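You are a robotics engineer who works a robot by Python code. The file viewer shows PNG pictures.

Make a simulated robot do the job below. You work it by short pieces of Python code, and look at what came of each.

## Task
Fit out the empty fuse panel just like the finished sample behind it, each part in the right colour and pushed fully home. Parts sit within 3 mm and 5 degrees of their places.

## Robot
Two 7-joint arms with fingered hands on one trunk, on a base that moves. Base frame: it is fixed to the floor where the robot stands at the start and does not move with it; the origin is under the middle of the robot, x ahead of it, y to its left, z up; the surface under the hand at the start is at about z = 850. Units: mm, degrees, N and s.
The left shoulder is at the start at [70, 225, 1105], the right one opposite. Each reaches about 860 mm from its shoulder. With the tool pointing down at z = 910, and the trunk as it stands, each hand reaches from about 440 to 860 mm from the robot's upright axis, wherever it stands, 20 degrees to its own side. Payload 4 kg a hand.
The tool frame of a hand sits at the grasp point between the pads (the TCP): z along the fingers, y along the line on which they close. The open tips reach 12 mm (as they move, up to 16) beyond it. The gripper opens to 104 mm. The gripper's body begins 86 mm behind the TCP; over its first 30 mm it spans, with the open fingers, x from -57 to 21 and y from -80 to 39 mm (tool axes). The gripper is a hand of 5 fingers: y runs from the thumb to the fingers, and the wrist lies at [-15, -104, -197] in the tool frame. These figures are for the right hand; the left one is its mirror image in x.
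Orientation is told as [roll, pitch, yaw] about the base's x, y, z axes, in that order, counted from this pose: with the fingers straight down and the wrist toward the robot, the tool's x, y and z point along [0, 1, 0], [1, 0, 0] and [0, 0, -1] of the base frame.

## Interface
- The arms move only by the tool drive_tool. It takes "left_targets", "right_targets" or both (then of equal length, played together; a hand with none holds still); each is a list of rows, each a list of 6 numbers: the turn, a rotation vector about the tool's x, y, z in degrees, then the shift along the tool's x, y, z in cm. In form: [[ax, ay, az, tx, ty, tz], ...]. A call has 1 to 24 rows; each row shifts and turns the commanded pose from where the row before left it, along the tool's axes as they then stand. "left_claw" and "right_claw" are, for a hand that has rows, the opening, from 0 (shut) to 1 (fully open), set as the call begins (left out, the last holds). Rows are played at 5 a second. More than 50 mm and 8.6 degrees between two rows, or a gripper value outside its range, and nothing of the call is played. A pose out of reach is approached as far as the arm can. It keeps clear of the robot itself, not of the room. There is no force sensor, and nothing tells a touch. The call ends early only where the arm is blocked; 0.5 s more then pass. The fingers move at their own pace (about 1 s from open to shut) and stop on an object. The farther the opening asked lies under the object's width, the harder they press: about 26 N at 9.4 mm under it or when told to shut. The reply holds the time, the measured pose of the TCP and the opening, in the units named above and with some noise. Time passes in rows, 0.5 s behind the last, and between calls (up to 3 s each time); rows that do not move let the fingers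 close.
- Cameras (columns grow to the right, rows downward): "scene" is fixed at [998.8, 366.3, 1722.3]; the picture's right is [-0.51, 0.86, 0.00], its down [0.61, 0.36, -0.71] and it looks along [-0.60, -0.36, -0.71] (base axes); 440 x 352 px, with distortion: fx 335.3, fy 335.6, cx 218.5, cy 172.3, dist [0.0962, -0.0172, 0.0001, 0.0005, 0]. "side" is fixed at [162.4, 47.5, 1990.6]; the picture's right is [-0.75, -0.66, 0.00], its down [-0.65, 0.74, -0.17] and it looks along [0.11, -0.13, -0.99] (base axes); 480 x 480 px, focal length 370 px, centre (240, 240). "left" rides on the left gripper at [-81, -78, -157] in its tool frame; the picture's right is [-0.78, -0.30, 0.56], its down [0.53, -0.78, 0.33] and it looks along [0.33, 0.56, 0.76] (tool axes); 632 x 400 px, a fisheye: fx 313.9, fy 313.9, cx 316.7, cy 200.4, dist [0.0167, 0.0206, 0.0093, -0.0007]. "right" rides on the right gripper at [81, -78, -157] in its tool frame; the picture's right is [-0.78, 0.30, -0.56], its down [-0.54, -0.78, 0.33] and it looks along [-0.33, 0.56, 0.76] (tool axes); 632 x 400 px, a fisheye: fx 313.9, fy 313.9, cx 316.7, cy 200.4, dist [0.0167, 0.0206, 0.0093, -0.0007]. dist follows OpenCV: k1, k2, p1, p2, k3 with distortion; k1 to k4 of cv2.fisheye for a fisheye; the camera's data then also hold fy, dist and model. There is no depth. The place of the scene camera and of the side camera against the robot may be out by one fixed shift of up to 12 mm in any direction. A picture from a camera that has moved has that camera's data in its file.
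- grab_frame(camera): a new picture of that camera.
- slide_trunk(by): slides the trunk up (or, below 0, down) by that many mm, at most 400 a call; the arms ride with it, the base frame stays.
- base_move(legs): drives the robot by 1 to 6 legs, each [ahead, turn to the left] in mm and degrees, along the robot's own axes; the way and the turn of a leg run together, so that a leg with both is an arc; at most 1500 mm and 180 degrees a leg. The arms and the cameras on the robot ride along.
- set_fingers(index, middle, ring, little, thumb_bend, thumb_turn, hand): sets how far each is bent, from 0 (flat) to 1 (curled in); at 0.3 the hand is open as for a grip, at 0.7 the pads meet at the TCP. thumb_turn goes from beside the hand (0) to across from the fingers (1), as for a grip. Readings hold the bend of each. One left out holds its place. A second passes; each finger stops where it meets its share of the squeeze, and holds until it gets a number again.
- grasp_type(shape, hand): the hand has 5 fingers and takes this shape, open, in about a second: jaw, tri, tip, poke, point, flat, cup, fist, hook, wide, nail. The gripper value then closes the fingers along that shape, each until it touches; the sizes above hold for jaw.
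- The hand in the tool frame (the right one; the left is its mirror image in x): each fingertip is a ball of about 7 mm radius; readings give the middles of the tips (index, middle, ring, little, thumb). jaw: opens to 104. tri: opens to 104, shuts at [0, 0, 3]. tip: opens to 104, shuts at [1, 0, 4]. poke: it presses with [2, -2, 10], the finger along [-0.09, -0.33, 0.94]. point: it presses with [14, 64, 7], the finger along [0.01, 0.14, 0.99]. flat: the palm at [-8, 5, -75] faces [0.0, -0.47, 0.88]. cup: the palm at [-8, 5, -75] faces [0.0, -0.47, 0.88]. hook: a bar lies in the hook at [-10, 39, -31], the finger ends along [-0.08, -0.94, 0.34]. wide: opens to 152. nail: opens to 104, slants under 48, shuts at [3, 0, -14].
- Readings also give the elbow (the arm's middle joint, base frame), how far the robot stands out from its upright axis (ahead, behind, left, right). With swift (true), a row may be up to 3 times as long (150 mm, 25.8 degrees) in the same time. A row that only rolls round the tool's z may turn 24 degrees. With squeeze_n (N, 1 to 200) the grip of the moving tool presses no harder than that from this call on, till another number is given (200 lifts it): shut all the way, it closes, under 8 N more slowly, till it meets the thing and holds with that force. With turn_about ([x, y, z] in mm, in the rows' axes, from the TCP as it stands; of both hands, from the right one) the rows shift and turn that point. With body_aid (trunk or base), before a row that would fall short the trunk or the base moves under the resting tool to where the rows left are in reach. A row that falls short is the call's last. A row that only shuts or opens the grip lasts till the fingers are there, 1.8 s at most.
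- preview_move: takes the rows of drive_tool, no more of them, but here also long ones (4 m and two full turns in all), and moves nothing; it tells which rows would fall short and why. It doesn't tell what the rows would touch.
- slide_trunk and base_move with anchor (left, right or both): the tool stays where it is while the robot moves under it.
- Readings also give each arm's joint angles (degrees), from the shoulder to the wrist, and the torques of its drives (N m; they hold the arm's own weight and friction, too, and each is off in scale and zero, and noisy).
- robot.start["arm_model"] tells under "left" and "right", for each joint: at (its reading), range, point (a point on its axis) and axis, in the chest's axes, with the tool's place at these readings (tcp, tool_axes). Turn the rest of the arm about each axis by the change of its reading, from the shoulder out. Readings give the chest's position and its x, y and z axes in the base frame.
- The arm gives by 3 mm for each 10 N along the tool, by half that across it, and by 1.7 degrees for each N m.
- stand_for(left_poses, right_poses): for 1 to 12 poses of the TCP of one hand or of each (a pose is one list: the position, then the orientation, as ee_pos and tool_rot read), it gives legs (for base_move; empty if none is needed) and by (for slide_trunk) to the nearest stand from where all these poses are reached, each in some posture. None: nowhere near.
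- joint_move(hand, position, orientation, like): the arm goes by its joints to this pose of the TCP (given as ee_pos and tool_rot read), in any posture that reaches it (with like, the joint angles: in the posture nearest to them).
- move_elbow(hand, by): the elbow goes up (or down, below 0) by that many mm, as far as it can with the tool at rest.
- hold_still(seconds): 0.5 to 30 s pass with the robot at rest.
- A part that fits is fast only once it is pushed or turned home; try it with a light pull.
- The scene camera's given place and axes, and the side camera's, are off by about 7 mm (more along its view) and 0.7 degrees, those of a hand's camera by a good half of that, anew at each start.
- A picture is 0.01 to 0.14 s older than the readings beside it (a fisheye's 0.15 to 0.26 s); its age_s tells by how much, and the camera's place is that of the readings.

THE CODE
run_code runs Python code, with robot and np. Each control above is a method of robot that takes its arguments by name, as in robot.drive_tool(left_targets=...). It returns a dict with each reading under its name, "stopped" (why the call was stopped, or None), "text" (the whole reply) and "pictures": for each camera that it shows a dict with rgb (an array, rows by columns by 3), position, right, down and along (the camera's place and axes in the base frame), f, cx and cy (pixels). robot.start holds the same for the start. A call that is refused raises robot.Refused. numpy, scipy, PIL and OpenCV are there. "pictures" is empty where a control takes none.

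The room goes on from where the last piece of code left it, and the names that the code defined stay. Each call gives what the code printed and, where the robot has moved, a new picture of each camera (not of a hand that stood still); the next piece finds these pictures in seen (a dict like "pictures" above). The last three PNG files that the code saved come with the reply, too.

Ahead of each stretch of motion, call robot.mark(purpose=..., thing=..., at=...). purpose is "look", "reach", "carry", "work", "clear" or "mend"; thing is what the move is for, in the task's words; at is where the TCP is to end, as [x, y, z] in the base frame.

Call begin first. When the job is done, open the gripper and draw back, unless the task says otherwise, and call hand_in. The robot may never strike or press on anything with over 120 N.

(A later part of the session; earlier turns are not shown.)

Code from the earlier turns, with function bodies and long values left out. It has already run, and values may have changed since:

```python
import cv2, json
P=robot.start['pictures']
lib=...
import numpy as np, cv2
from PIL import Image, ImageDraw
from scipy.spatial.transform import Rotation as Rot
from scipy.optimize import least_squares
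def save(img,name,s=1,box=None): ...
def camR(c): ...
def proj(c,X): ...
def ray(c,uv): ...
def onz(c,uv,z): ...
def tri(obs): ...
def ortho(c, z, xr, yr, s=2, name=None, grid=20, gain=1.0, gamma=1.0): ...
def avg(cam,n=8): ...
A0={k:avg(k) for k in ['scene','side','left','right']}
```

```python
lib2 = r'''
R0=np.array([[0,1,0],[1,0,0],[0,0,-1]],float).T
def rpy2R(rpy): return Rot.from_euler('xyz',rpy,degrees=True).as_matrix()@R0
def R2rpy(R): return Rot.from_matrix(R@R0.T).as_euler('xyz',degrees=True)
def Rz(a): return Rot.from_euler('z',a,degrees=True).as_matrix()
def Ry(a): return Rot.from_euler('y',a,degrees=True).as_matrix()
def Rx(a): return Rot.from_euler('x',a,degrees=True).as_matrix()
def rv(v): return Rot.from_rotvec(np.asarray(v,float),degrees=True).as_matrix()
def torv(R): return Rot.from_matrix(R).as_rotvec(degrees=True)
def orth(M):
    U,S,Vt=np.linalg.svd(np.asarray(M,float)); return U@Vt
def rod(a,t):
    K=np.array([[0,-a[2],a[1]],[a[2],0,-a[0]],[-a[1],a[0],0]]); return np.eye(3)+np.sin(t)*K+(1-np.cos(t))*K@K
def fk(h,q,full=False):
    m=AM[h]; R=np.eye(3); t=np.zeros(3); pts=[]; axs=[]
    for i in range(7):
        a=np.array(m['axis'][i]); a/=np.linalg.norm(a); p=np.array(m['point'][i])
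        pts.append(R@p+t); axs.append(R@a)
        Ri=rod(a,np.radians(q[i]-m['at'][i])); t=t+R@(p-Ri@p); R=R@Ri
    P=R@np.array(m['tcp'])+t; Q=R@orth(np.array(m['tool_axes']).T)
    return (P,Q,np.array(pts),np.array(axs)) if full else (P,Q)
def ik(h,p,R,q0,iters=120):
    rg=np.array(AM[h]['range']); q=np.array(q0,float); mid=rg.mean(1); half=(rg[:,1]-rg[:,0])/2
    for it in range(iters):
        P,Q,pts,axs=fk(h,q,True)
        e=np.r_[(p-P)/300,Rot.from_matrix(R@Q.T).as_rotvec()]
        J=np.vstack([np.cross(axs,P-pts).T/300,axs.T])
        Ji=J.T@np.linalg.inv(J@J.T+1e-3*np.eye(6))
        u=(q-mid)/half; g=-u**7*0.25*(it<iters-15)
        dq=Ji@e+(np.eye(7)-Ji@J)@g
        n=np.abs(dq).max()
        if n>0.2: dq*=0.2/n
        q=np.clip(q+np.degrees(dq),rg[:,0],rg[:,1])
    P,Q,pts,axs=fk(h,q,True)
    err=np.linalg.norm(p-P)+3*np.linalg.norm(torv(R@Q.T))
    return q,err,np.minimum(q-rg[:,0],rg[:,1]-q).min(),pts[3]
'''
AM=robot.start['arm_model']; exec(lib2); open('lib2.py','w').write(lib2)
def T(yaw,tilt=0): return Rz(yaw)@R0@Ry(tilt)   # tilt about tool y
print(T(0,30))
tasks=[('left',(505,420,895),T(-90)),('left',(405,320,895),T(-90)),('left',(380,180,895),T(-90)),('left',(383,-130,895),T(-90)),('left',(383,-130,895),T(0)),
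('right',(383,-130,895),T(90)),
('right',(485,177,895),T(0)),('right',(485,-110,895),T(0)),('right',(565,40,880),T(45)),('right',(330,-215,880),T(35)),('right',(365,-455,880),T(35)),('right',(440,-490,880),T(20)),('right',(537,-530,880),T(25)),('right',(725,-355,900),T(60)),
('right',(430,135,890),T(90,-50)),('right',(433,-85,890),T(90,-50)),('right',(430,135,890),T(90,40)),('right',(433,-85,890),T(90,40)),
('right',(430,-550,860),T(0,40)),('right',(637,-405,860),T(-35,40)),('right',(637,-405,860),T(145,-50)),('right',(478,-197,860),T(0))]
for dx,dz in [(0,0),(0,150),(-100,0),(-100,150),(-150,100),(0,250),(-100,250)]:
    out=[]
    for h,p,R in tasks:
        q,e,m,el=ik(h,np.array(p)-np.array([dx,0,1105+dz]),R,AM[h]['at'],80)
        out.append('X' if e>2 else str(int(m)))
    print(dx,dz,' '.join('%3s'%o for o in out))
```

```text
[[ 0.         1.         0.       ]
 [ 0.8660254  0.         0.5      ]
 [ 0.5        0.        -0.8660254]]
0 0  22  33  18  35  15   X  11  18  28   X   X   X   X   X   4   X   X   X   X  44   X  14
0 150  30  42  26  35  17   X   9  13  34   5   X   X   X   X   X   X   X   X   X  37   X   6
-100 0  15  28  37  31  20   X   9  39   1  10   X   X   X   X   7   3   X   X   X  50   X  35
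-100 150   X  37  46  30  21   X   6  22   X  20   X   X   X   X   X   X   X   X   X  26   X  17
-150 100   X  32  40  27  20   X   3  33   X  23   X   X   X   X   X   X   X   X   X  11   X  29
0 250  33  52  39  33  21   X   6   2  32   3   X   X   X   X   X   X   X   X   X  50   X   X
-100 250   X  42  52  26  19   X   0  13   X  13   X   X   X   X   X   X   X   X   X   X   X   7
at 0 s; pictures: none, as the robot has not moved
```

```python
qR=np.array(AM['right']['at']); qR2=qR+np.array([0,0,0,0,180,0,180]); qR2[5]*=-1
print(fk('right',qR)[0],fk('right',qR2)[0], torv(fk('right',qR)[1]@fk('right',qR2)[1].T))
for dx,dz in [(0,0),(0,150),(-100,0),(-100,100),(-50,100),(0,250)]:
  for q0 in (qR,qR2):
    out=[]
    for h,p,R in tasks[5:]:
        q,e,m,el=ik(h,np.array(p)-np.array([dx,0,1105+dz]),R,q0,80)
        out.append('X' if e>2 else str(int(m)))
    print(dx,dz,' '.join('%3s'%o for o in out))
for h,p,R in tasks[5:]:
    q,e,m,el=ik(h,np.array(p)-np.array([-50,0,1105+50]),R,qR2,80)
    print(p,np.round(R2rpy(R)),np.round(q),round(e,1),np.round(el+[-50,0,1155]))
```

```text
[ 551.3 -284.    74.5] [ 551.33015618 -284.02347874   74.46893571] [ 0.00204319 -0.00061698  0.00126082]
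0 0   X  11  18  28   X   X   X   X   X   4   X   X   X   X  44   X  14
0 0  18  12  17  43   X  28  38  53   X  21   0  24  24  10  52   X  14
0 150   X   9  13  34   5   X   X   X   X   X   X   X   X   X  37   X   6
0 150  26  12  26  40   5  36  47  60   X  35  16  19  28  44  68   X  25
-100 0   X   9  39   1  10   X   X   X   X   7   3   X   X   X  50   X  35
-100 0  39  10  35  33  10  43  57  44   X  35  19   X  13  39  62   X  35
-100 100   X   8  28   0  15   X   X   X   X   X   X   X   X   X  42   X  23
-100 100  44   9  38  31  15  47  61  38   X  35  26   X  14  35  51   X  41
-50 100   X  10  24  19   7   X   X   X   X   X   X   X   X   X  48   X  18
-50 100  32  12  31  37   7  39  51  57   X  36  17  12  22  43  67   X  30
0 250   X   6   2  32   3   X   X   X   X   X   X   X   X   X  50   X   X
0 250  38  10  38  36  20  33  54  49   X  34  33   X  28  19  53   X  39
(383, -130, 895) [ 0.  0. 90.] [ 56.  52. -59. 114.  94. -70. -37.] 0.0 [ 206. -473. 1041.]
(485, 177, 895) [0. 0. 0.] [ 83. -11. -94.  75.  47. -84.  89.] 0.0 [ 338. -145. 1116.]
(485, -110, 895) [0. 0. 0.] [ 76.  39. -85. 115.  42. -82.  77.] 0.0 [ 280. -419. 1091.]
(565, 40, 880) [ 0.  0. 45.] [ 68.  16. -71.  79.  58. -62.  15.] 0.0 [ 323. -296. 1043.]
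(330, -215, 880) [ 0.  0. 35.] [ 41.  79. -57. 141.  54. -54.  31.] 0.0 [  81. -545. 1100.]
(365, -455, 880) [ 0.  0. 35.] [ 54.  99. -73. 107. 114. -39. -41.] 0.0 [  -4. -554. 1180.]
(440, -490, 880) [ 0.  0. 20.] [ 44.  89. -57.  95. 100. -42. -20.] 0.0 [  44. -555. 1146.]
(537, -530, 880) [ 0.  0. 25.] [ 51.  66. -44.  63.  95. -62. -40.] 0.0 [ 146. -520. 1073.]
(725, -355, 900) [ 0.  0. 60.] [ 80.  23. -49.  13.  86. -78. -77.] 66.9 [ 327. -342. 1117.]
(430, 135, 890) [-50.   0.  90.] [ 62.  13. -87. 112.  13. -62.  -1.] 0.0 [ 308. -278. 1001.]
(433, -85, 890) [-50.   0.  90.] [ 49.  54. -71. 131.  26. -43. -20.] 0.0 [ 182. -480. 1021.]
(430, 135, 890) [40.  0. 90.] [ 70.  -7. -69.  38. 112. -87. -36.] 0.0 [ 328. -165. 1051.]
(433, -85, 890) [40.  0. 90.] [ 68.  26. -72.  63. 121. -94. -40.] 0.0 [ 306. -351. 1048.]
(430, -550, 860) [40.  0.  0.] [  9.  67.  -1.  59. 117. -71. -25.] 0.0 [  61. -528. 1030.]
(637, -405, 860) [ 40.   0. -35.] [ 44.  57. -46.  75.  61. -35.  62.] 0.0 [ 164. -493. 1026.]
(637, -405, 860) [-50.   0. 145.] [  75.   32.  -43.    6.   99. -110. -172.] 110.4 [ 301. -388. 1093.]
(478, -197, 860) [0. 0. 0.] [ 60.  53. -72. 117.  38. -75.  65.] 0.0 [ 209. -475. 1051.]
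at 0 s; pictures: none, as the robot has not moved
```

```python
ortho(A0['right'],879,(330,530),(-240,20),5,'a.png',grid=10)
ortho(A0['left'],879,(330,530),(-60,240),5,'b.png',grid=10)
save(A0['right']['rgb'],'c.png',6,(0,0,230,190))
```

```text
at 0 s; pictures: a.png, b.png, c.png
```

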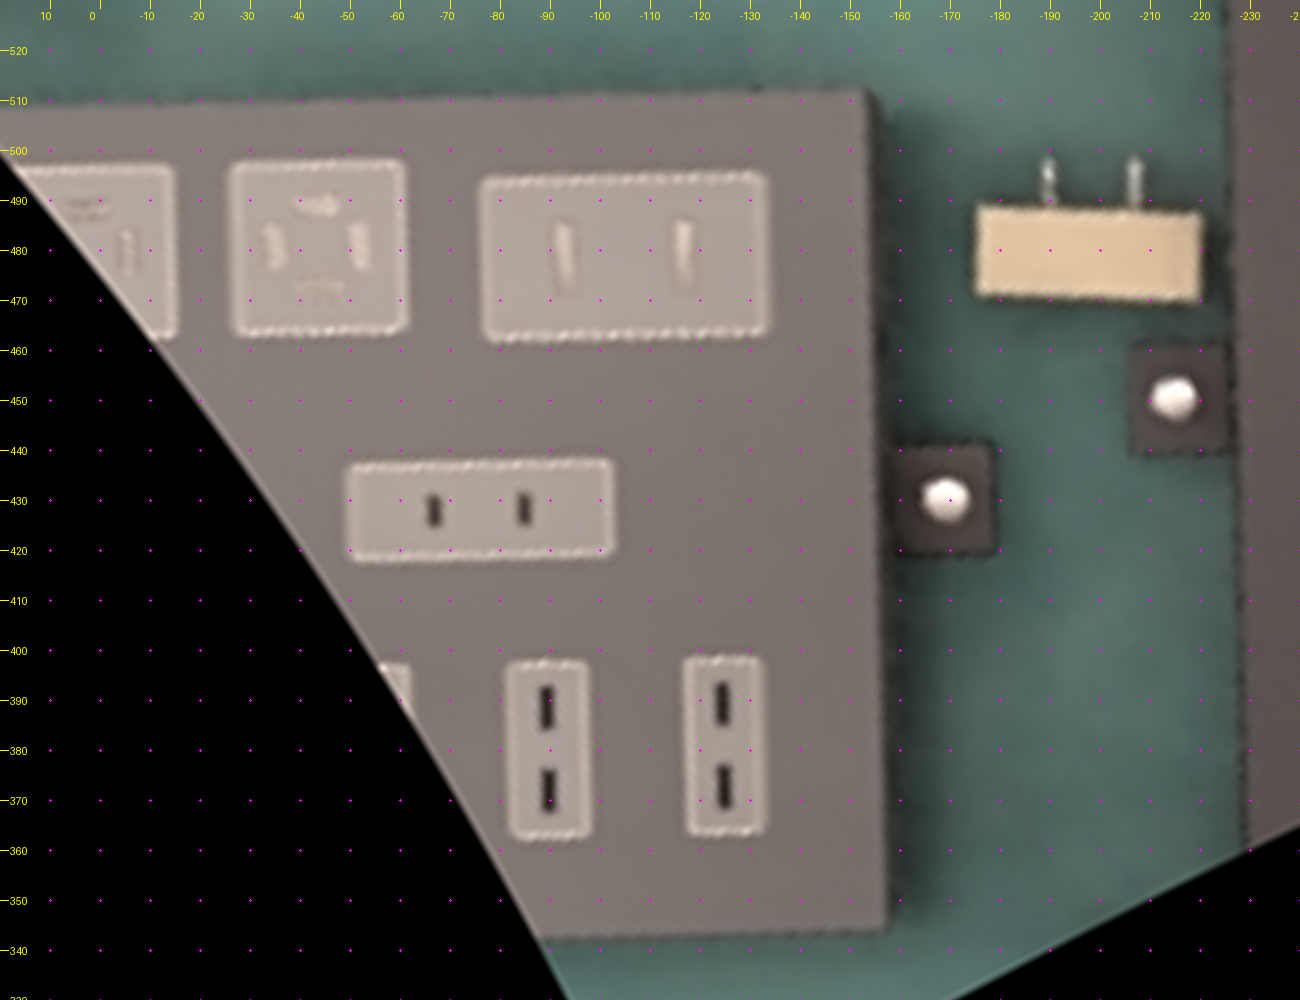

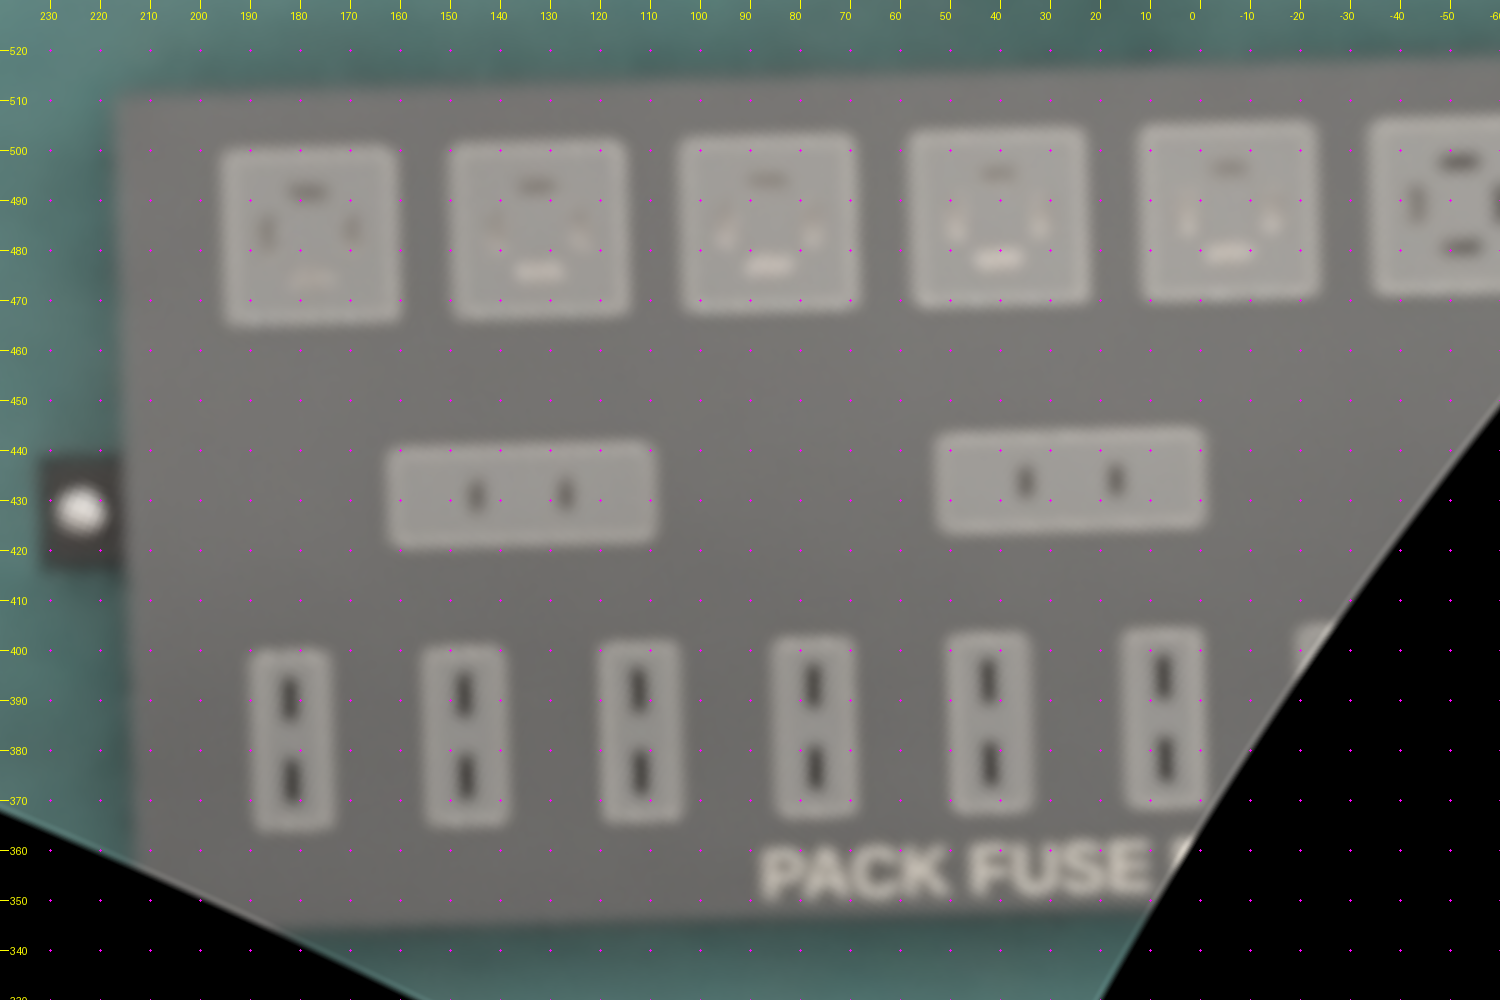

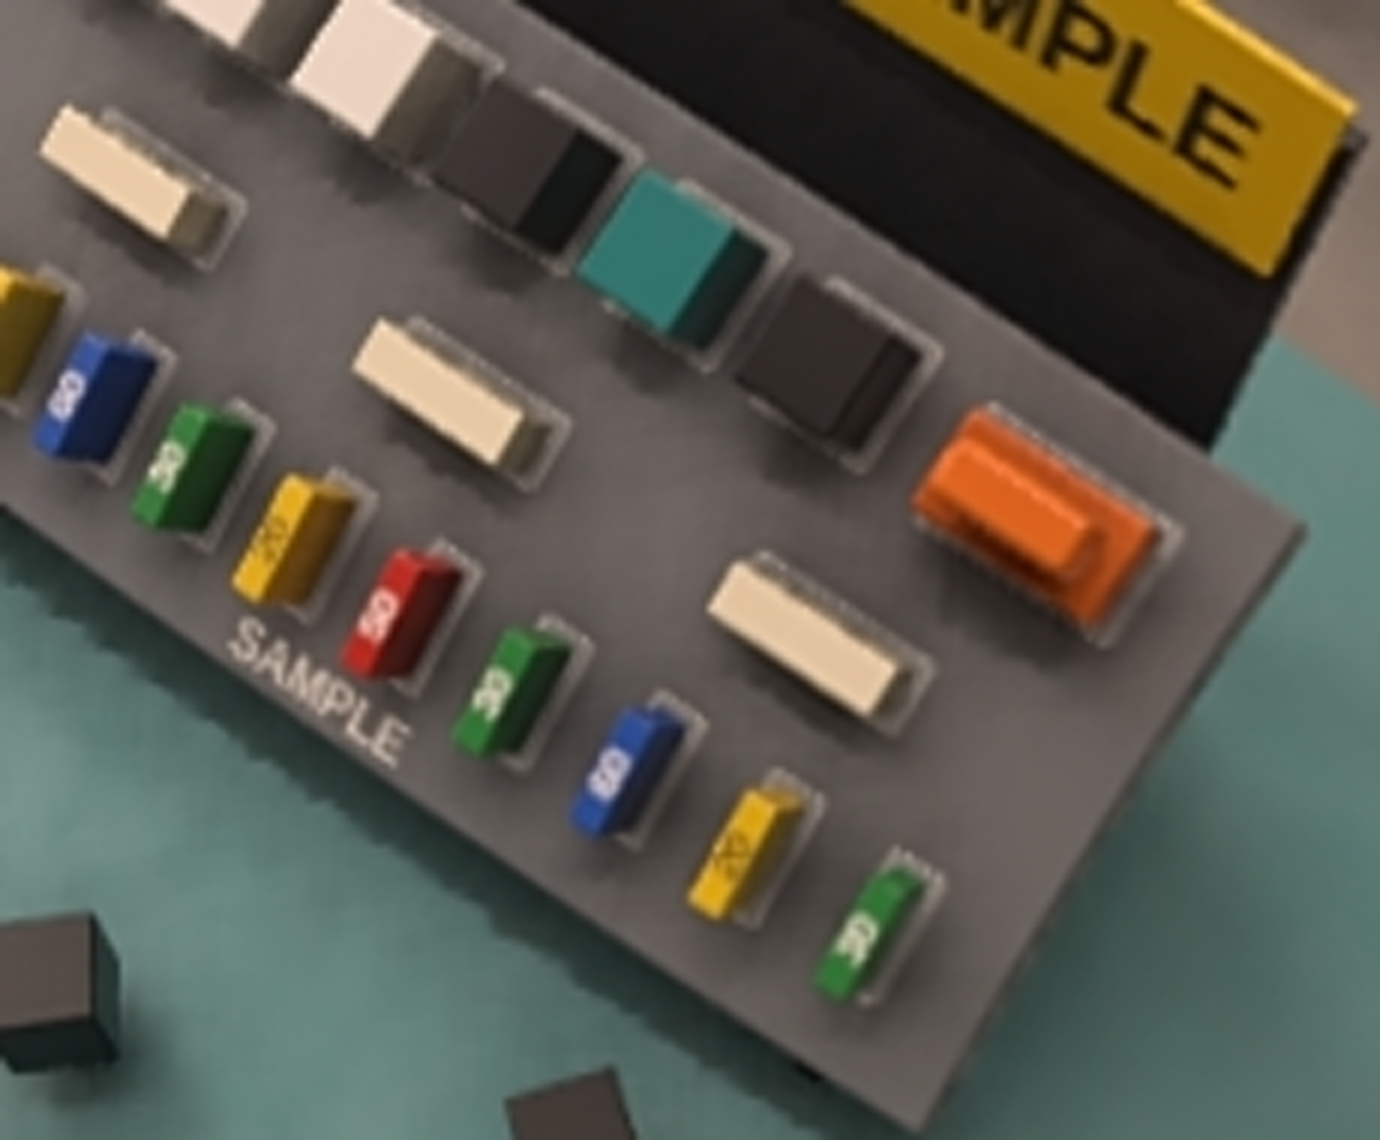

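```python
lib3 = r'''
from scipy.ndimage import map_coordinates, gaussian_filter1d
# panel pattern parameters
PAT=dict(fu=18.0,fv=8.2,ru=47.6,rv0=110.,rhu=10.2,rhv=26.7,ku=100.9,kv0=151.,kh=17.7,pu=98.5,pv=-140.,phu=16.5,phv=28.7)
def sockets(p=None):
    p=p or PAT; S={}
    for i in range(10): S['F%d'%i]=(0,157.5-35*i,p['fu'],p['fv'])
    for i in range(3): S['R%d'%i]=(p['ru'],p['rv0']-110*i,p['rhu'],p['rhv'])
    for i in range(6): S['K%d'%i]=(p['ku'],p['kv0']-46*i,p['kh'],p['kh'])
    S['P']=(p['pu'],p['pv'],p['phu'],p['phv'])
    return S
def pan2w(pp,U):
    U=np.asarray(U,float)
    if U.shape[-1]==2: U=np.concatenate([U,np.zeros(U.shape[:-1]+(1,))],-1)
    return U@Rz(pp[3]).T+np.asarray(pp[:3])
def w2pan(pp,X): return (np.asarray(X)-np.asarray(pp[:3]))@Rz(pp[3])
def samp(img,uv,order=1):
    return np.stack([map_coordinates(img[...,k],[uv[...,1],uv[...,0]],order=order,mode='constant',cval=np.nan) for k in range(img.shape[2])],-1)
def adj(c,d):
    # d: shift (mm) and rotation (deg) in the camera's own axes
    R=camR(c); n=dict(c); n['position']=np.asarray(c['position'])+R.T@np.asarray(d[:3]); M=rv(d[3:6]).T@R
    n['right'],n['down'],n['along']=M; return n
def panel_edges(c,pp,rng=2.5,skip=(),step=3.0):
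    img=np.asarray(c['rgb'],np.float32); obs=[]; t=np.arange(-rng-2.5,rng+2.51,0.1)
    for name,(u,v,hu,hv) in sockets().items():
        if name in skip: continue
        for ax,sg in ((0,1),(0,-1),(1,1),(1,-1)):
            h=(hu,hv)[ax]; L=(hv,hu)[ax]-3
            for s in np.linspace(-L+1,L-1,max(2,int(2*L/step))):
                U=np.zeros((3,len(t),2)); U[...,ax]=(u,v)[ax]+sg*(h+t); U[...,1-ax]=(u,v)[1-ax]+s+np.array([-1,0,1])[:,None]
                uv=proj(c,pan2w(pp,U)); H,W=img.shape[:2]
                if uv.min()<2 or uv[...,0].max()>W-3 or uv[...,1].max()>H-3: continue
                pr=samp(img,uv).mean(0); g=pr.mean(1)
                px=np.linalg.norm(uv[1,-1]-uv[1,0])/(t[-1]-t[0])
                d=-gaussian_filter1d(g,max(3,5/px),order=1,mode='nearest')
                i=25+np.argmax(d[25:-25])
                if i<=25 or i>=len(t)-26: continue
                a=pr[i-22:i-10].mean(0); b=pr[i+14:i+24].mean(0)
                r=a.mean()/b.mean()
                if not(1.1<r<1.75) or np.ptp(a)>0.25*a.mean() or np.ptp(b)>0.25*b.mean() or b.mean()<55: continue
                k=i+0.5*(d[i-1]-d[i+1])/(d[i-1]-2*d[i]+d[i+1]-1e-9)
                Q=np.zeros(2); Q[ax]=(u,v)[ax]+sg*(h+t[0]+0.1*k); Q[1-ax]=(u,v)[1-ax]+s
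                obs.append((name,ax,sg,*proj(c,pan2w(pp,Q)),px))
    return obs
def pack_obs(c,obs):
    names=list(sockets().keys())
    uv=np.array([o[3:5] for o in obs]); d=ray(c,uv)@camR(c).T
    return dict(i=np.array([names.index(o[0]) for o in obs]),ax=np.array([o[1] for o in obs]),sg=np.array([o[2] for o in obs]),uv=uv,d=d,px=np.array([o[5] for o in obs]))
def edge_res(c,pp,O,pat=None,grow=0):
    S=np.array(list(sockets(pat).values())); d=O['d']@camR(c); p=np.asarray(c['position'])
    X=p+d*((pp[2]-p[2])/d[:,2])[:,None]; U=w2pan(pp,X); n=np.arange(len(U))
    return (O['sg']*(U[n,O['ax']]-S[O['i'],O['ax']])-S[O['i'],2+O['ax']])*O['px']-grow
def fit_panel(c,pp,skip=(),rngs=(4,2,1.2),prior=(5,5,5,1,1,1)):
    # returns camera correction d that puts the panel at pp
    d=np.zeros(7)
    for rng in rngs:
        obs=panel_edges(adj(c,d),pp,rng,skip)
        if len(obs)<12: return None,None,None
        O=pack_obs(c,obs)
        f=lambda x: np.r_[edge_res(adj(c,x),pp,O,grow=x[6])/0.2,x[:6]/np.array(prior),x[6]/0.5]
        d=least_squares(f,d,loss='cauchy',f_scale=1.5).x
    r=edge_res(adj(c,d),pp,O,grow=d[6])
    return d,O,r
'''
exec(lib3); open('lib3.py','w').write(lib3)
guess={'left':[386,24,879,1.47],'right':[378.6,32.5,879,1.0],'side':[392.5,22.3,876,1.25],'scene':[377,23,887,1.5]}
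V0={}
for k in guess:
    d,O,r=fit_panel(A0[k],guess[k],rngs=(5,3,2))
    V0[k]=O
    print(k,np.round(d,2),len(r),np.round(np.median(abs(r)),3),np.unique(O['i']))
```

```text
left [ 3.11 -1.1  -3.61  0.06 -0.49  0.19  0.16] 452 0.064 [ 0  1  2  3  4  5 10 11 13 14 15 16 17 18 19]
right [ 1.3  -9.64  4.98 -1.1  -0.36 -0.64  0.02] 191 0.13 [ 8  9 12 17 18 19]
side [ 4.43 -0.37 -1.37  0.04 -0.22 -0.07  0.13] 642 0.121 [ 0  1  2  3  4  5  6  7  8  9 10 11 12 13 14 15 16 17 18 19]
scene [-0.77 -9.41  5.36 -0.34  0.18  0.22  0.12] 612 0.089 [ 0  1  2  3  4  5  6  7  8  9 10 11 12 13 14 15 16 17 18 19]
at 0 s; pictures: none, as the robot has not moved
```

```python
keys=['left','right','side','scene']; pk=[k for k in PAT if k!='fu']
def res0(x):
    pp=x[:4]; pat=dict(PAT); pat.update(zip(pk,x[4:4+len(pk)])); o=4+len(pk); R=[]
    for j,k in enumerate(keys):
        d=x[o+7*j:o+7*j+7]
        R.append(edge_res(adj(A0[k],d),pp,V0[k],pat,d[6])/0.25)
        s=(2.5,2.5,3,.3,.3,.3,.5) if j<2 else (7,7,9,.45,.45,.45,.5)
        R.append(d/np.array(s))
    return np.concatenate(R)
x0=np.r_[[382,27,879,1.3],[PAT[k] for k in pk],np.zeros(28)]
s=least_squares(res0,x0,loss='soft_l1')
x=s.x; print(np.round(x[:4],2)); print(dict(zip(pk,np.round(x[4:4+len(pk)],2))))
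print(np.round(x[4+len(pk):].reshape(4,7),2))
print(np.round(np.sqrt(np.diag(np.linalg.inv(s.jac.T@s.jac)))[:4],2))
PAT.update(zip(pk,x[4:4+len(pk)])); PP=x[:4].copy()
DC={k:x[4+len(pk)+7*j:4+len(pk)+7*j+6] for j,k in enumerate(keys)}
C0={k:adj(A0[k],DC[k]) for k in keys}
ortho(C0['right'],850,(300,780),(-600,-130),3,'a.png',grid=20)
ortho(C0['side'],850,(260,780),(-700,-130),2.6,'b.png',grid=20)
ortho(C0['scene'],850,(260,780),(-700,-130),2.6,'c.png',grid=20)
```

```text
[382.1   28.98 878.19   1.24]
{'fv': np.float64(8.17), 'ru': np.float64(48.12), 'rv0': np.float64(110.09), 'rhu': np.float64(10.08), 'rhv': np.float64(26.76), 'ku': np.float64(101.17), 'kv0': np.float64(151.07), 'kh': np.float64(17.61), 'pu': np.float64(98.09), 'pv': np.float64(-139.76), 'phu': np.float64(16.54), 'phv': np.float64(28.79)}
[[-0.22  1.58 -1.42 -0.14 -0.2   0.51  0.21]
 [ 1.22 -1.88  3.11 -0.04  0.32 -0.12 -0.01]
 [ 8.41  3.3  -5.48 -0.34 -0.26 -0.08  0.14]
 [ 0.76  3.85  7.27 -0.25  0.25  0.47  0.13]]
[2.57 2.16 2.35 0.21]
at 0 s; pictures: a.png, b.png, c.png
```

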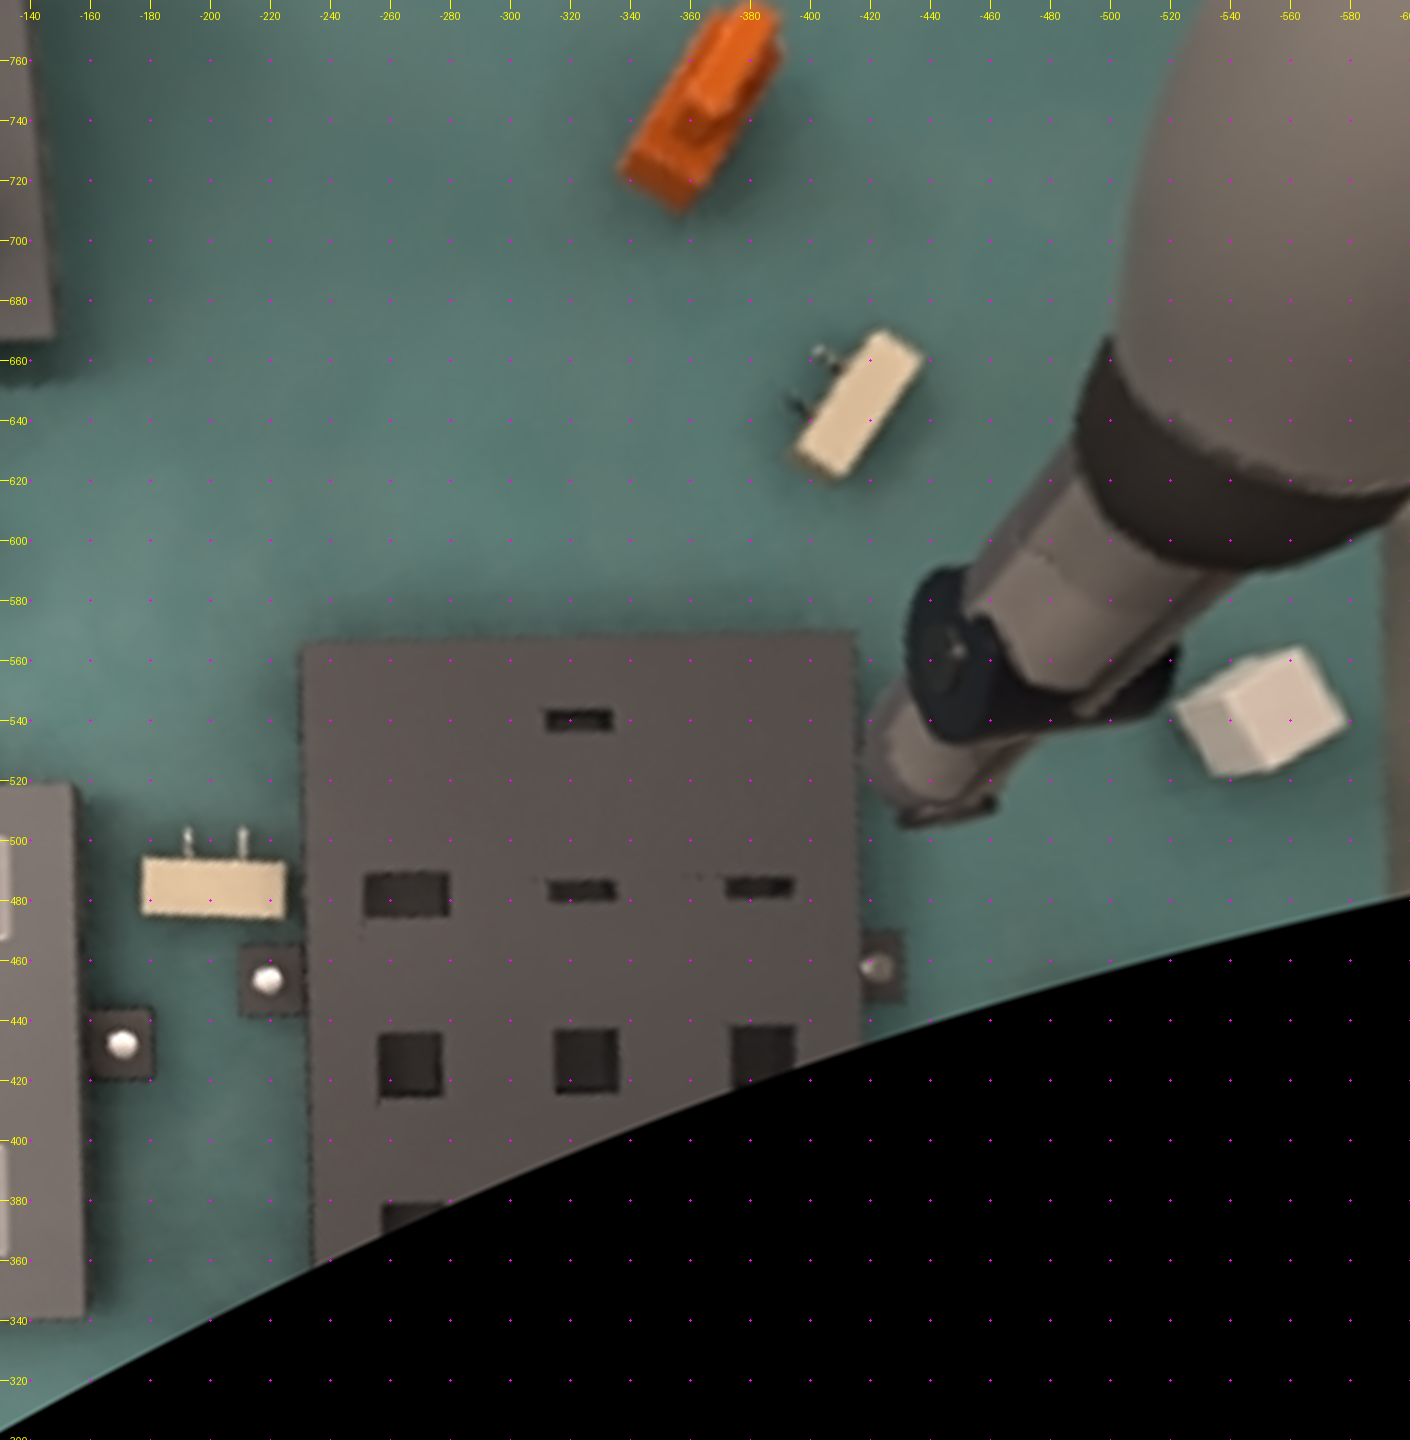

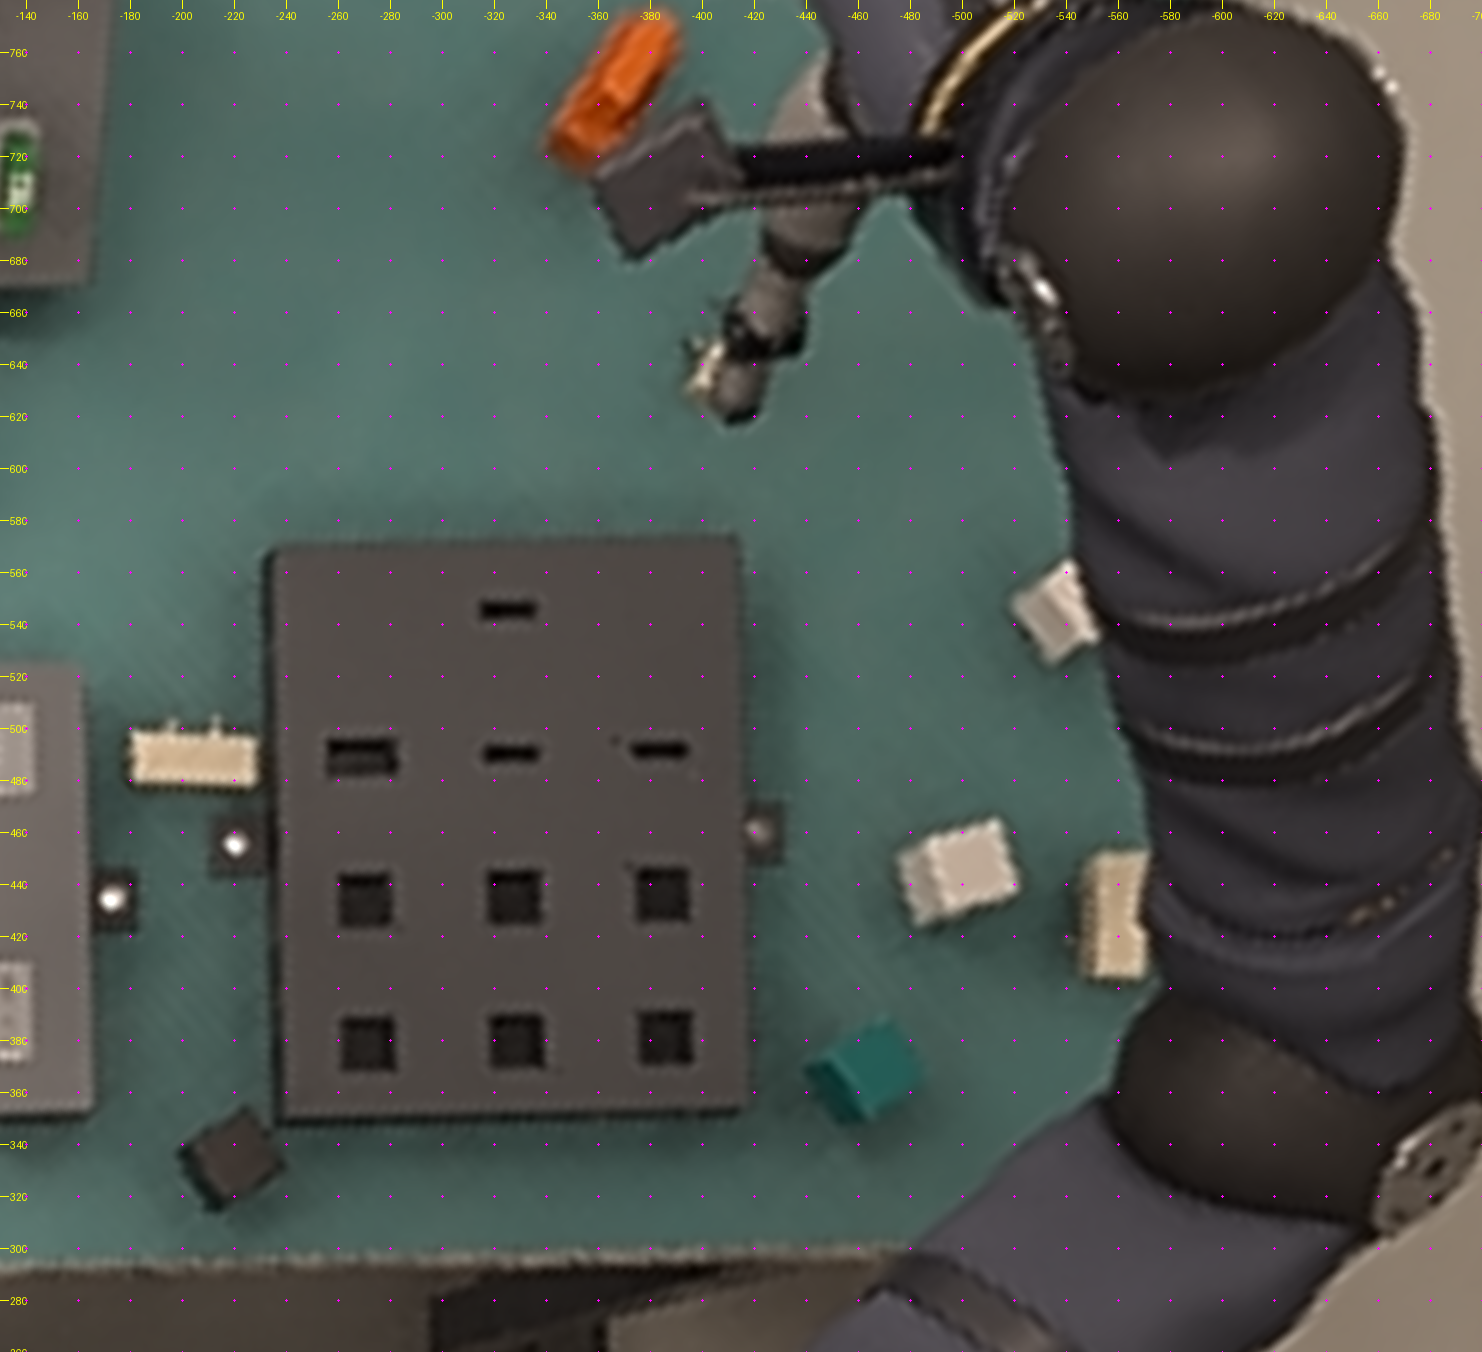

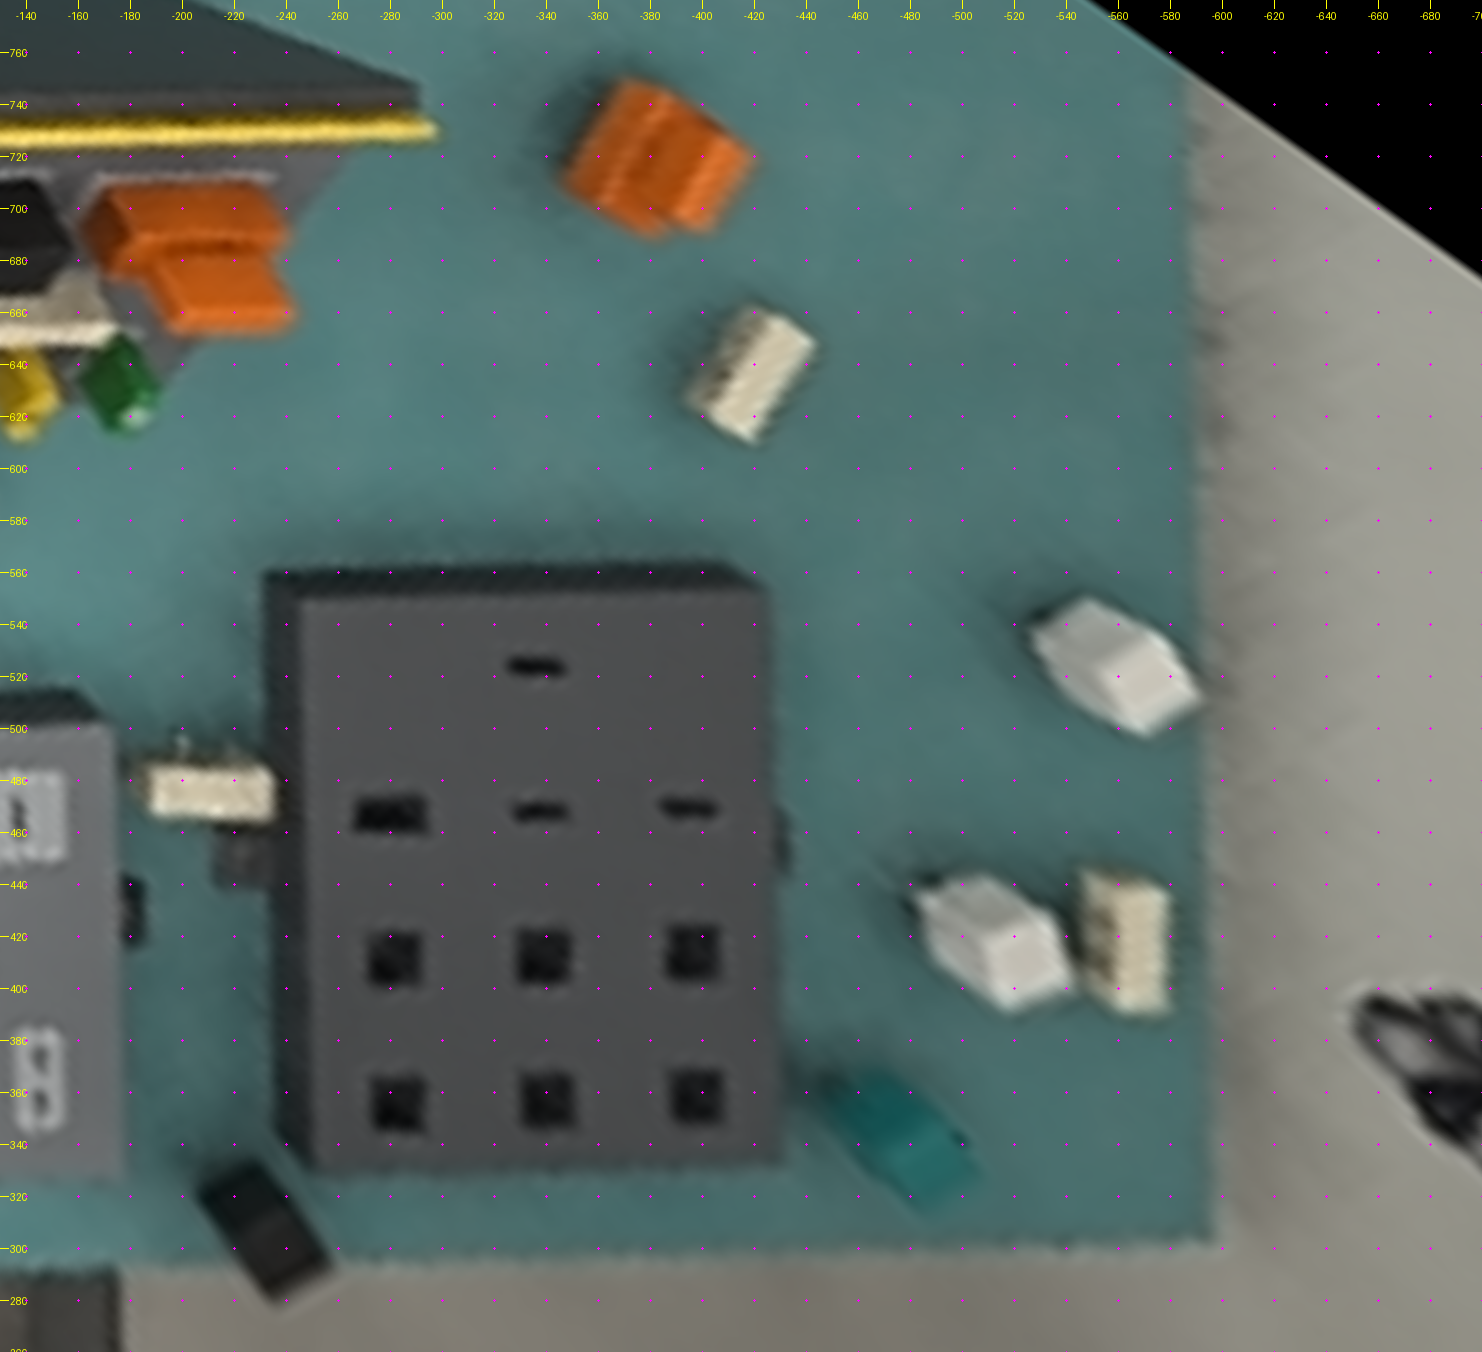

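```python
lib4 = r'''
def box_edges(lo,hi):
    # list of (A,B,n1,n2) in the part's frame
    E=[]; b=np.array([lo,hi],float)
    for ax in range(3):
        o=[i for i in range(3) if i!=ax]
        for s in (0,1):
            for t in (0,1):
                A=np.zeros(3); A[o[0]]=b[s,o[0]]; A[o[1]]=b[t,o[1]]; B=A.copy(); A[ax]=b[0,ax]; B[ax]=b[1,ax]
                n1=np.zeros(3); n1[o[0]]=2*s-1; n2=np.zeros(3); n2[o[1]]=2*t-1
                E.append((A,B,n1,n2))
    return E
def cbox(d,z0=0): return ([-d[0]/2,-d[1]/2,z0],[d[0]/2,d[1]/2,z0+d[2]])
def all_edges(boxes): return [e for b in boxes for e in box_edges(*b)]
def hidden(boxes,X,cp):
    # X (n,3), cp camera in the part's frame
    H=np.zeros(len(X),bool); D=cp-X
    for lo,hi in boxes:
        lo=np.array(lo)+0.05; hi=np.array(hi)-0.05
        with np.errstate(divide='ignore',invalid='ignore'):
            t1=(lo-X)/D; t2=(hi-X)/D
        tn=np.minimum(t1,t2).max(1); tf=np.maximum(t1,t2).min(1)
        H|=(tf>np.maximum(tn,0))&(tn<1)
    return H
def find_edges(c,boxes,p,R,rng=3,occ=None,thr=4,sig=0.8,sp=1.5,use=None):
    img=np.asarray(c['rgb'],np.float32); cp=R.T@(np.asarray(c['position'])-p); out=[]
    t=np.arange(-rng-2,rng+2.01,0.2); Hh,W=img.shape[:2]
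    for ei,(A,B,n1,n2) in enumerate(all_edges(boxes)):
        if use is not None and ei not in use: continue
        v=cp-(A+B)/2; v/=np.linalg.norm(v); f1=n1@v; f2=n2@v
        if max(f1,f2)<0.02: continue
        sil=min(f1,f2)<0
        if not sil and min(f1,f2)<0.12: continue
        a,b=proj(c,[R@A+p,R@B+p]); L=np.linalg.norm(b-a)
        if L<5: continue
        m=min(0.3,2.2/L); ss=np.linspace(m,1-m,max(2,int(L*(1-2*m)/sp)))
        X=A+ss[:,None]*(B-A); ok=~hidden(boxes,X,cp); Xw=X@R.T+p
        if occ is not None: ok&=~occ(c,Xw)
        uv=proj(c,Xw); tg=(b-a)/L; n=np.array([-tg[1],tg[0]])
        if (proj(c,R@((A+B)/2+0.5*(n1+n2))+p)-proj(c,R@((A+B)/2)+p))@n<0: n=-n
        for s,q,o in zip(ss,uv,ok):
            if not o or q.min()<rng+4 or q[0]>W-rng-5 or q[1]>Hh-rng-5: continue
            G=q+t[None,:,None]*n+np.array([-0.7,0,0.7])[:,None,None]*tg
            pr=np.sqrt(np.maximum(samp(img,G).mean(0),0))*11
            d=np.linalg.norm(gaussian_filter1d(pr,sig/0.2,axis=0,order=1,mode='nearest'),axis=1)/0.2
            w=d*np.exp(-0.5*(t/(rng*1.0))**2)
            loc=[i for i in range(10,len(t)-10) if d[i]>=d[i-1] and d[i]>d[i+1]]
            if not loc: continue
            i=loc[int(np.argmax(w[loc]))]
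            if d[i]<thr: continue
            k=0.5*(d[i-1]-d[i+1])/(d[i-1]-2*d[i]+d[i+1]-1e-9)
            out.append((ei,s,*(q+(t[i]+0.2*k)*n),*n,min(1,d[i]/12)))
    return np.array(out).reshape(-1,7)
def box_res(c,boxes,p,R,O):
    if len(O)==0: return np.zeros(0)
    E=all_edges(boxes); A=np.array([e[0] for e in E]); B=np.array([e[1] for e in E]); i=O[:,0].astype(int)
    X=(A[i]+O[:,1:2]*(B[i]-A[i]))@R.T+p
    return ((proj(c,X)-O[:,2:4])*O[:,4:6]).sum(1)*O[:,6]
def fit_model(cams,model,x0,sig0,rngs=(3,2,1.2),occ=None,**kw):
    # model(x)->(boxes,p,R)
    x=np.array(x0,float); x0=x.copy(); sig0=np.array(sig0,float)
    for rng in rngs:
        Os=[find_edges(c,*model(x),rng=rng,occ=occ,**kw) for c in cams]
        def f(y):
            m=model(y); return np.concatenate([box_res(c,*m,O)/0.3 for c,O in zip(cams,Os)])
        def ff(y):
            r=f(y); r=np.sign(r)*np.sqrt(2*np.log1p(r*r/2)); return np.r_[r*0.6,(y-x0)/sig0]
        s=least_squares(ff,x); x=s.x
    sd=np.sqrt(np.diag(np.linalg.inv(s.jac.T@s.jac)))
    return x,sd,Os,float(np.median(abs(f(x)))*0.3) if sum(map(len,Os)) else 9
def overlay(c,items,ctr,half=40,s=8,Os=None,pts=None,gamma=1.0):
    u0,v0=np.round(proj(c,ctr)).astype(int)-half
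    M=np.array([[s,0,-u0*s+s/2],[0,s,-v0*s+s/2]],float)
    im=cv2.warpAffine(np.asarray(c['rgb'],np.float32),M,(2*half*s,2*half*s),flags=cv2.INTER_CUBIC)
    im=np.ascontiguousarray((255*(np.clip(im,0,255)/255)**gamma).astype(np.uint8))
    P=lambda uv:tuple(np.round((np.asarray(uv)@M[:,:2].T+M[:,2])*16).astype(int))
    for boxes,p,R in items:
        cp=R.T@(np.asarray(c['position'])-p)
        for A,B,n1,n2 in all_edges(boxes):
            X=A+np.linspace(0,1,13)[:,None]*(B-A); h=hidden(boxes,X,cp); uv=proj(c,X@R.T+p)
            for i in range(12):
                if not(h[i] or h[i+1]): cv2.line(im,P(uv[i]),P(uv[i+1]),(255,0,255),1,cv2.LINE_AA,4)
    if Os is not None:
        for o in Os: cv2.circle(im,P(o[2:4]),20,(0,255,0),-1,cv2.LINE_AA,4)
    if pts is not None:
        for X in pts: cv2.circle(im,P(proj(c,X)),40,(0,255,255),1,cv2.LINE_AA,4)
    return im
def sheet(ims,name,cols=4):
    h=max(i.shape[0] for i in ims); w=max(i.shape[1] for i in ims); cols=min(cols,len(ims)); rows=-(-len(ims)//cols)
    S=np.zeros((rows*h,cols*w,3),np.uint8)
    for k,i in enumerate(ims): S[k//cols*h:k//cols*h+i.shape[0],k%cols*w:k%cols*w+i.shape[1]]=i
    Image.fromarray(S).save(name)
'''
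exec(lib4); open('lib4.py','w').write(lib4)
print('wall',onz(C0['side'],[[335,3],[478,128]],0), onz(C0['scene'],[[192,168],[228,130]],0))
def relay_model(x): return [cbox((x[4],x[4],x[5]),-x[5])],np.array(x[:3]),Rz(x[3])
# first guesses from the side view top faces
g={'Ka':(142.6,214.2),'Kb':(161.6,174.5),'Kc':(254.3,200),'Kt':(295,138.3),'Kw1':(284.3,115.8)}
for k,uv in g.items(): print(k,onz(C0['side'],uv,892))
print('Kw2',onz(C0['right'],(325.5,360.5),892))
```

```text
wall [[  907.96030486 -1679.53011894     0.        ]
 [ -220.78062671 -1585.81450123     0.        ]] [[-398.53583107 -683.28725972    0.        ]
 [-915.6664261  -673.73402406    0.        ]]
Ka [553.50607483  48.73863185 892.        ]
Kb [596.76581468 -82.11952109 892.        ]
Kc [ 325.686852   -210.69771368  892.        ]
Kt [ 360.90470569 -447.82440338  892.        ]
Kw1 [ 435.69949725 -483.89037439  892.        ]
Kw2 [ 539.82738438 -522.32757566  892.        ]
at 0 s; pictures: none, as the robot has not moved
```

```python
save(A0['right']['rgb'],'a.png',2.4)
save(A0['scene']['rgb'],'b.png',3.2)
print('wall right cam',onz(C0['right'],[[323,122],[345,85],[400,12]],0))
KP={'Ka':(553.5,48.7,45),'Kb':(596.8,-82.1,55),'Kc':(325.7,-210.7,35),'Kt':(360.9,-447.8,35),'Kw1':(435.7,-483.9,18),'Kw2':(539.8,-522.3,30)}
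ims=[];KF={}
for k,(x,y,a) in KP.items():
    cams=[C0[n] for n in keys if (lambda q:q.min()>12 and q[0]<C0[n]['rgb'].shape[1]-12 and q[1]<C0[n]['rgb'].shape[0]-12)(proj(C0[n],(x,y,880)))]
    X,sd,Os,r=fit_model(cams,relay_model,[x,y,892,a,28,28],[5,5,5,10,1,4]); KF[k]=X
    print(k,np.round(X,1),np.round(sd,1),round(r,2))
    for c,O in zip(cams,Os): ims.append(overlay(c,[relay_model(X)],X[:3]-[0,0,12],22,6,O))
sheet(ims,'c.png',6)
```

```text
wall right cam [[ 2.00641052e+03 -6.46148561e+02 -2.27373675e-13]
 [ 2.51366015e+03 -6.81684510e+02  0.00000000e+00]
 [ 4.90031519e+03 -9.72352829e+02  0.00000000e+00]]
Ka [559.1  48.4 888.6  43.4  27.3  23.9] [0.2 0.2 0.9 0.9 0.3 1. ] 0.12
Kb [603.4 -83.6 888.8  53.8  27.3  23.6] [0.2 0.1 0.4 0.7 0.2 0.7] 0.17
Kc [ 329.7 -212.5  888.6   32.4   27.7   23.9] [0.8 0.9 1.6 4.1 0.8 2. ] 0.2
Kt [ 362.4 -449.9  889.5   34.4   27.6   24. ] [1.1 1.5 1.9 4.2 0.8 2.1] 0.09
Kw1 [ 437.4 -483.8  890.4   18.1   27.7   24.4] [0.6 1.  1.3 3.9 0.6 1.5] 0.13
Kw2 [ 538.5 -529.6  889.2   31.5   28.1   24. ] [0.2 0.9 1.2 1.3 0.4 0.8] 0.11
at 0 s; pictures: a.png, b.png, c.png
```

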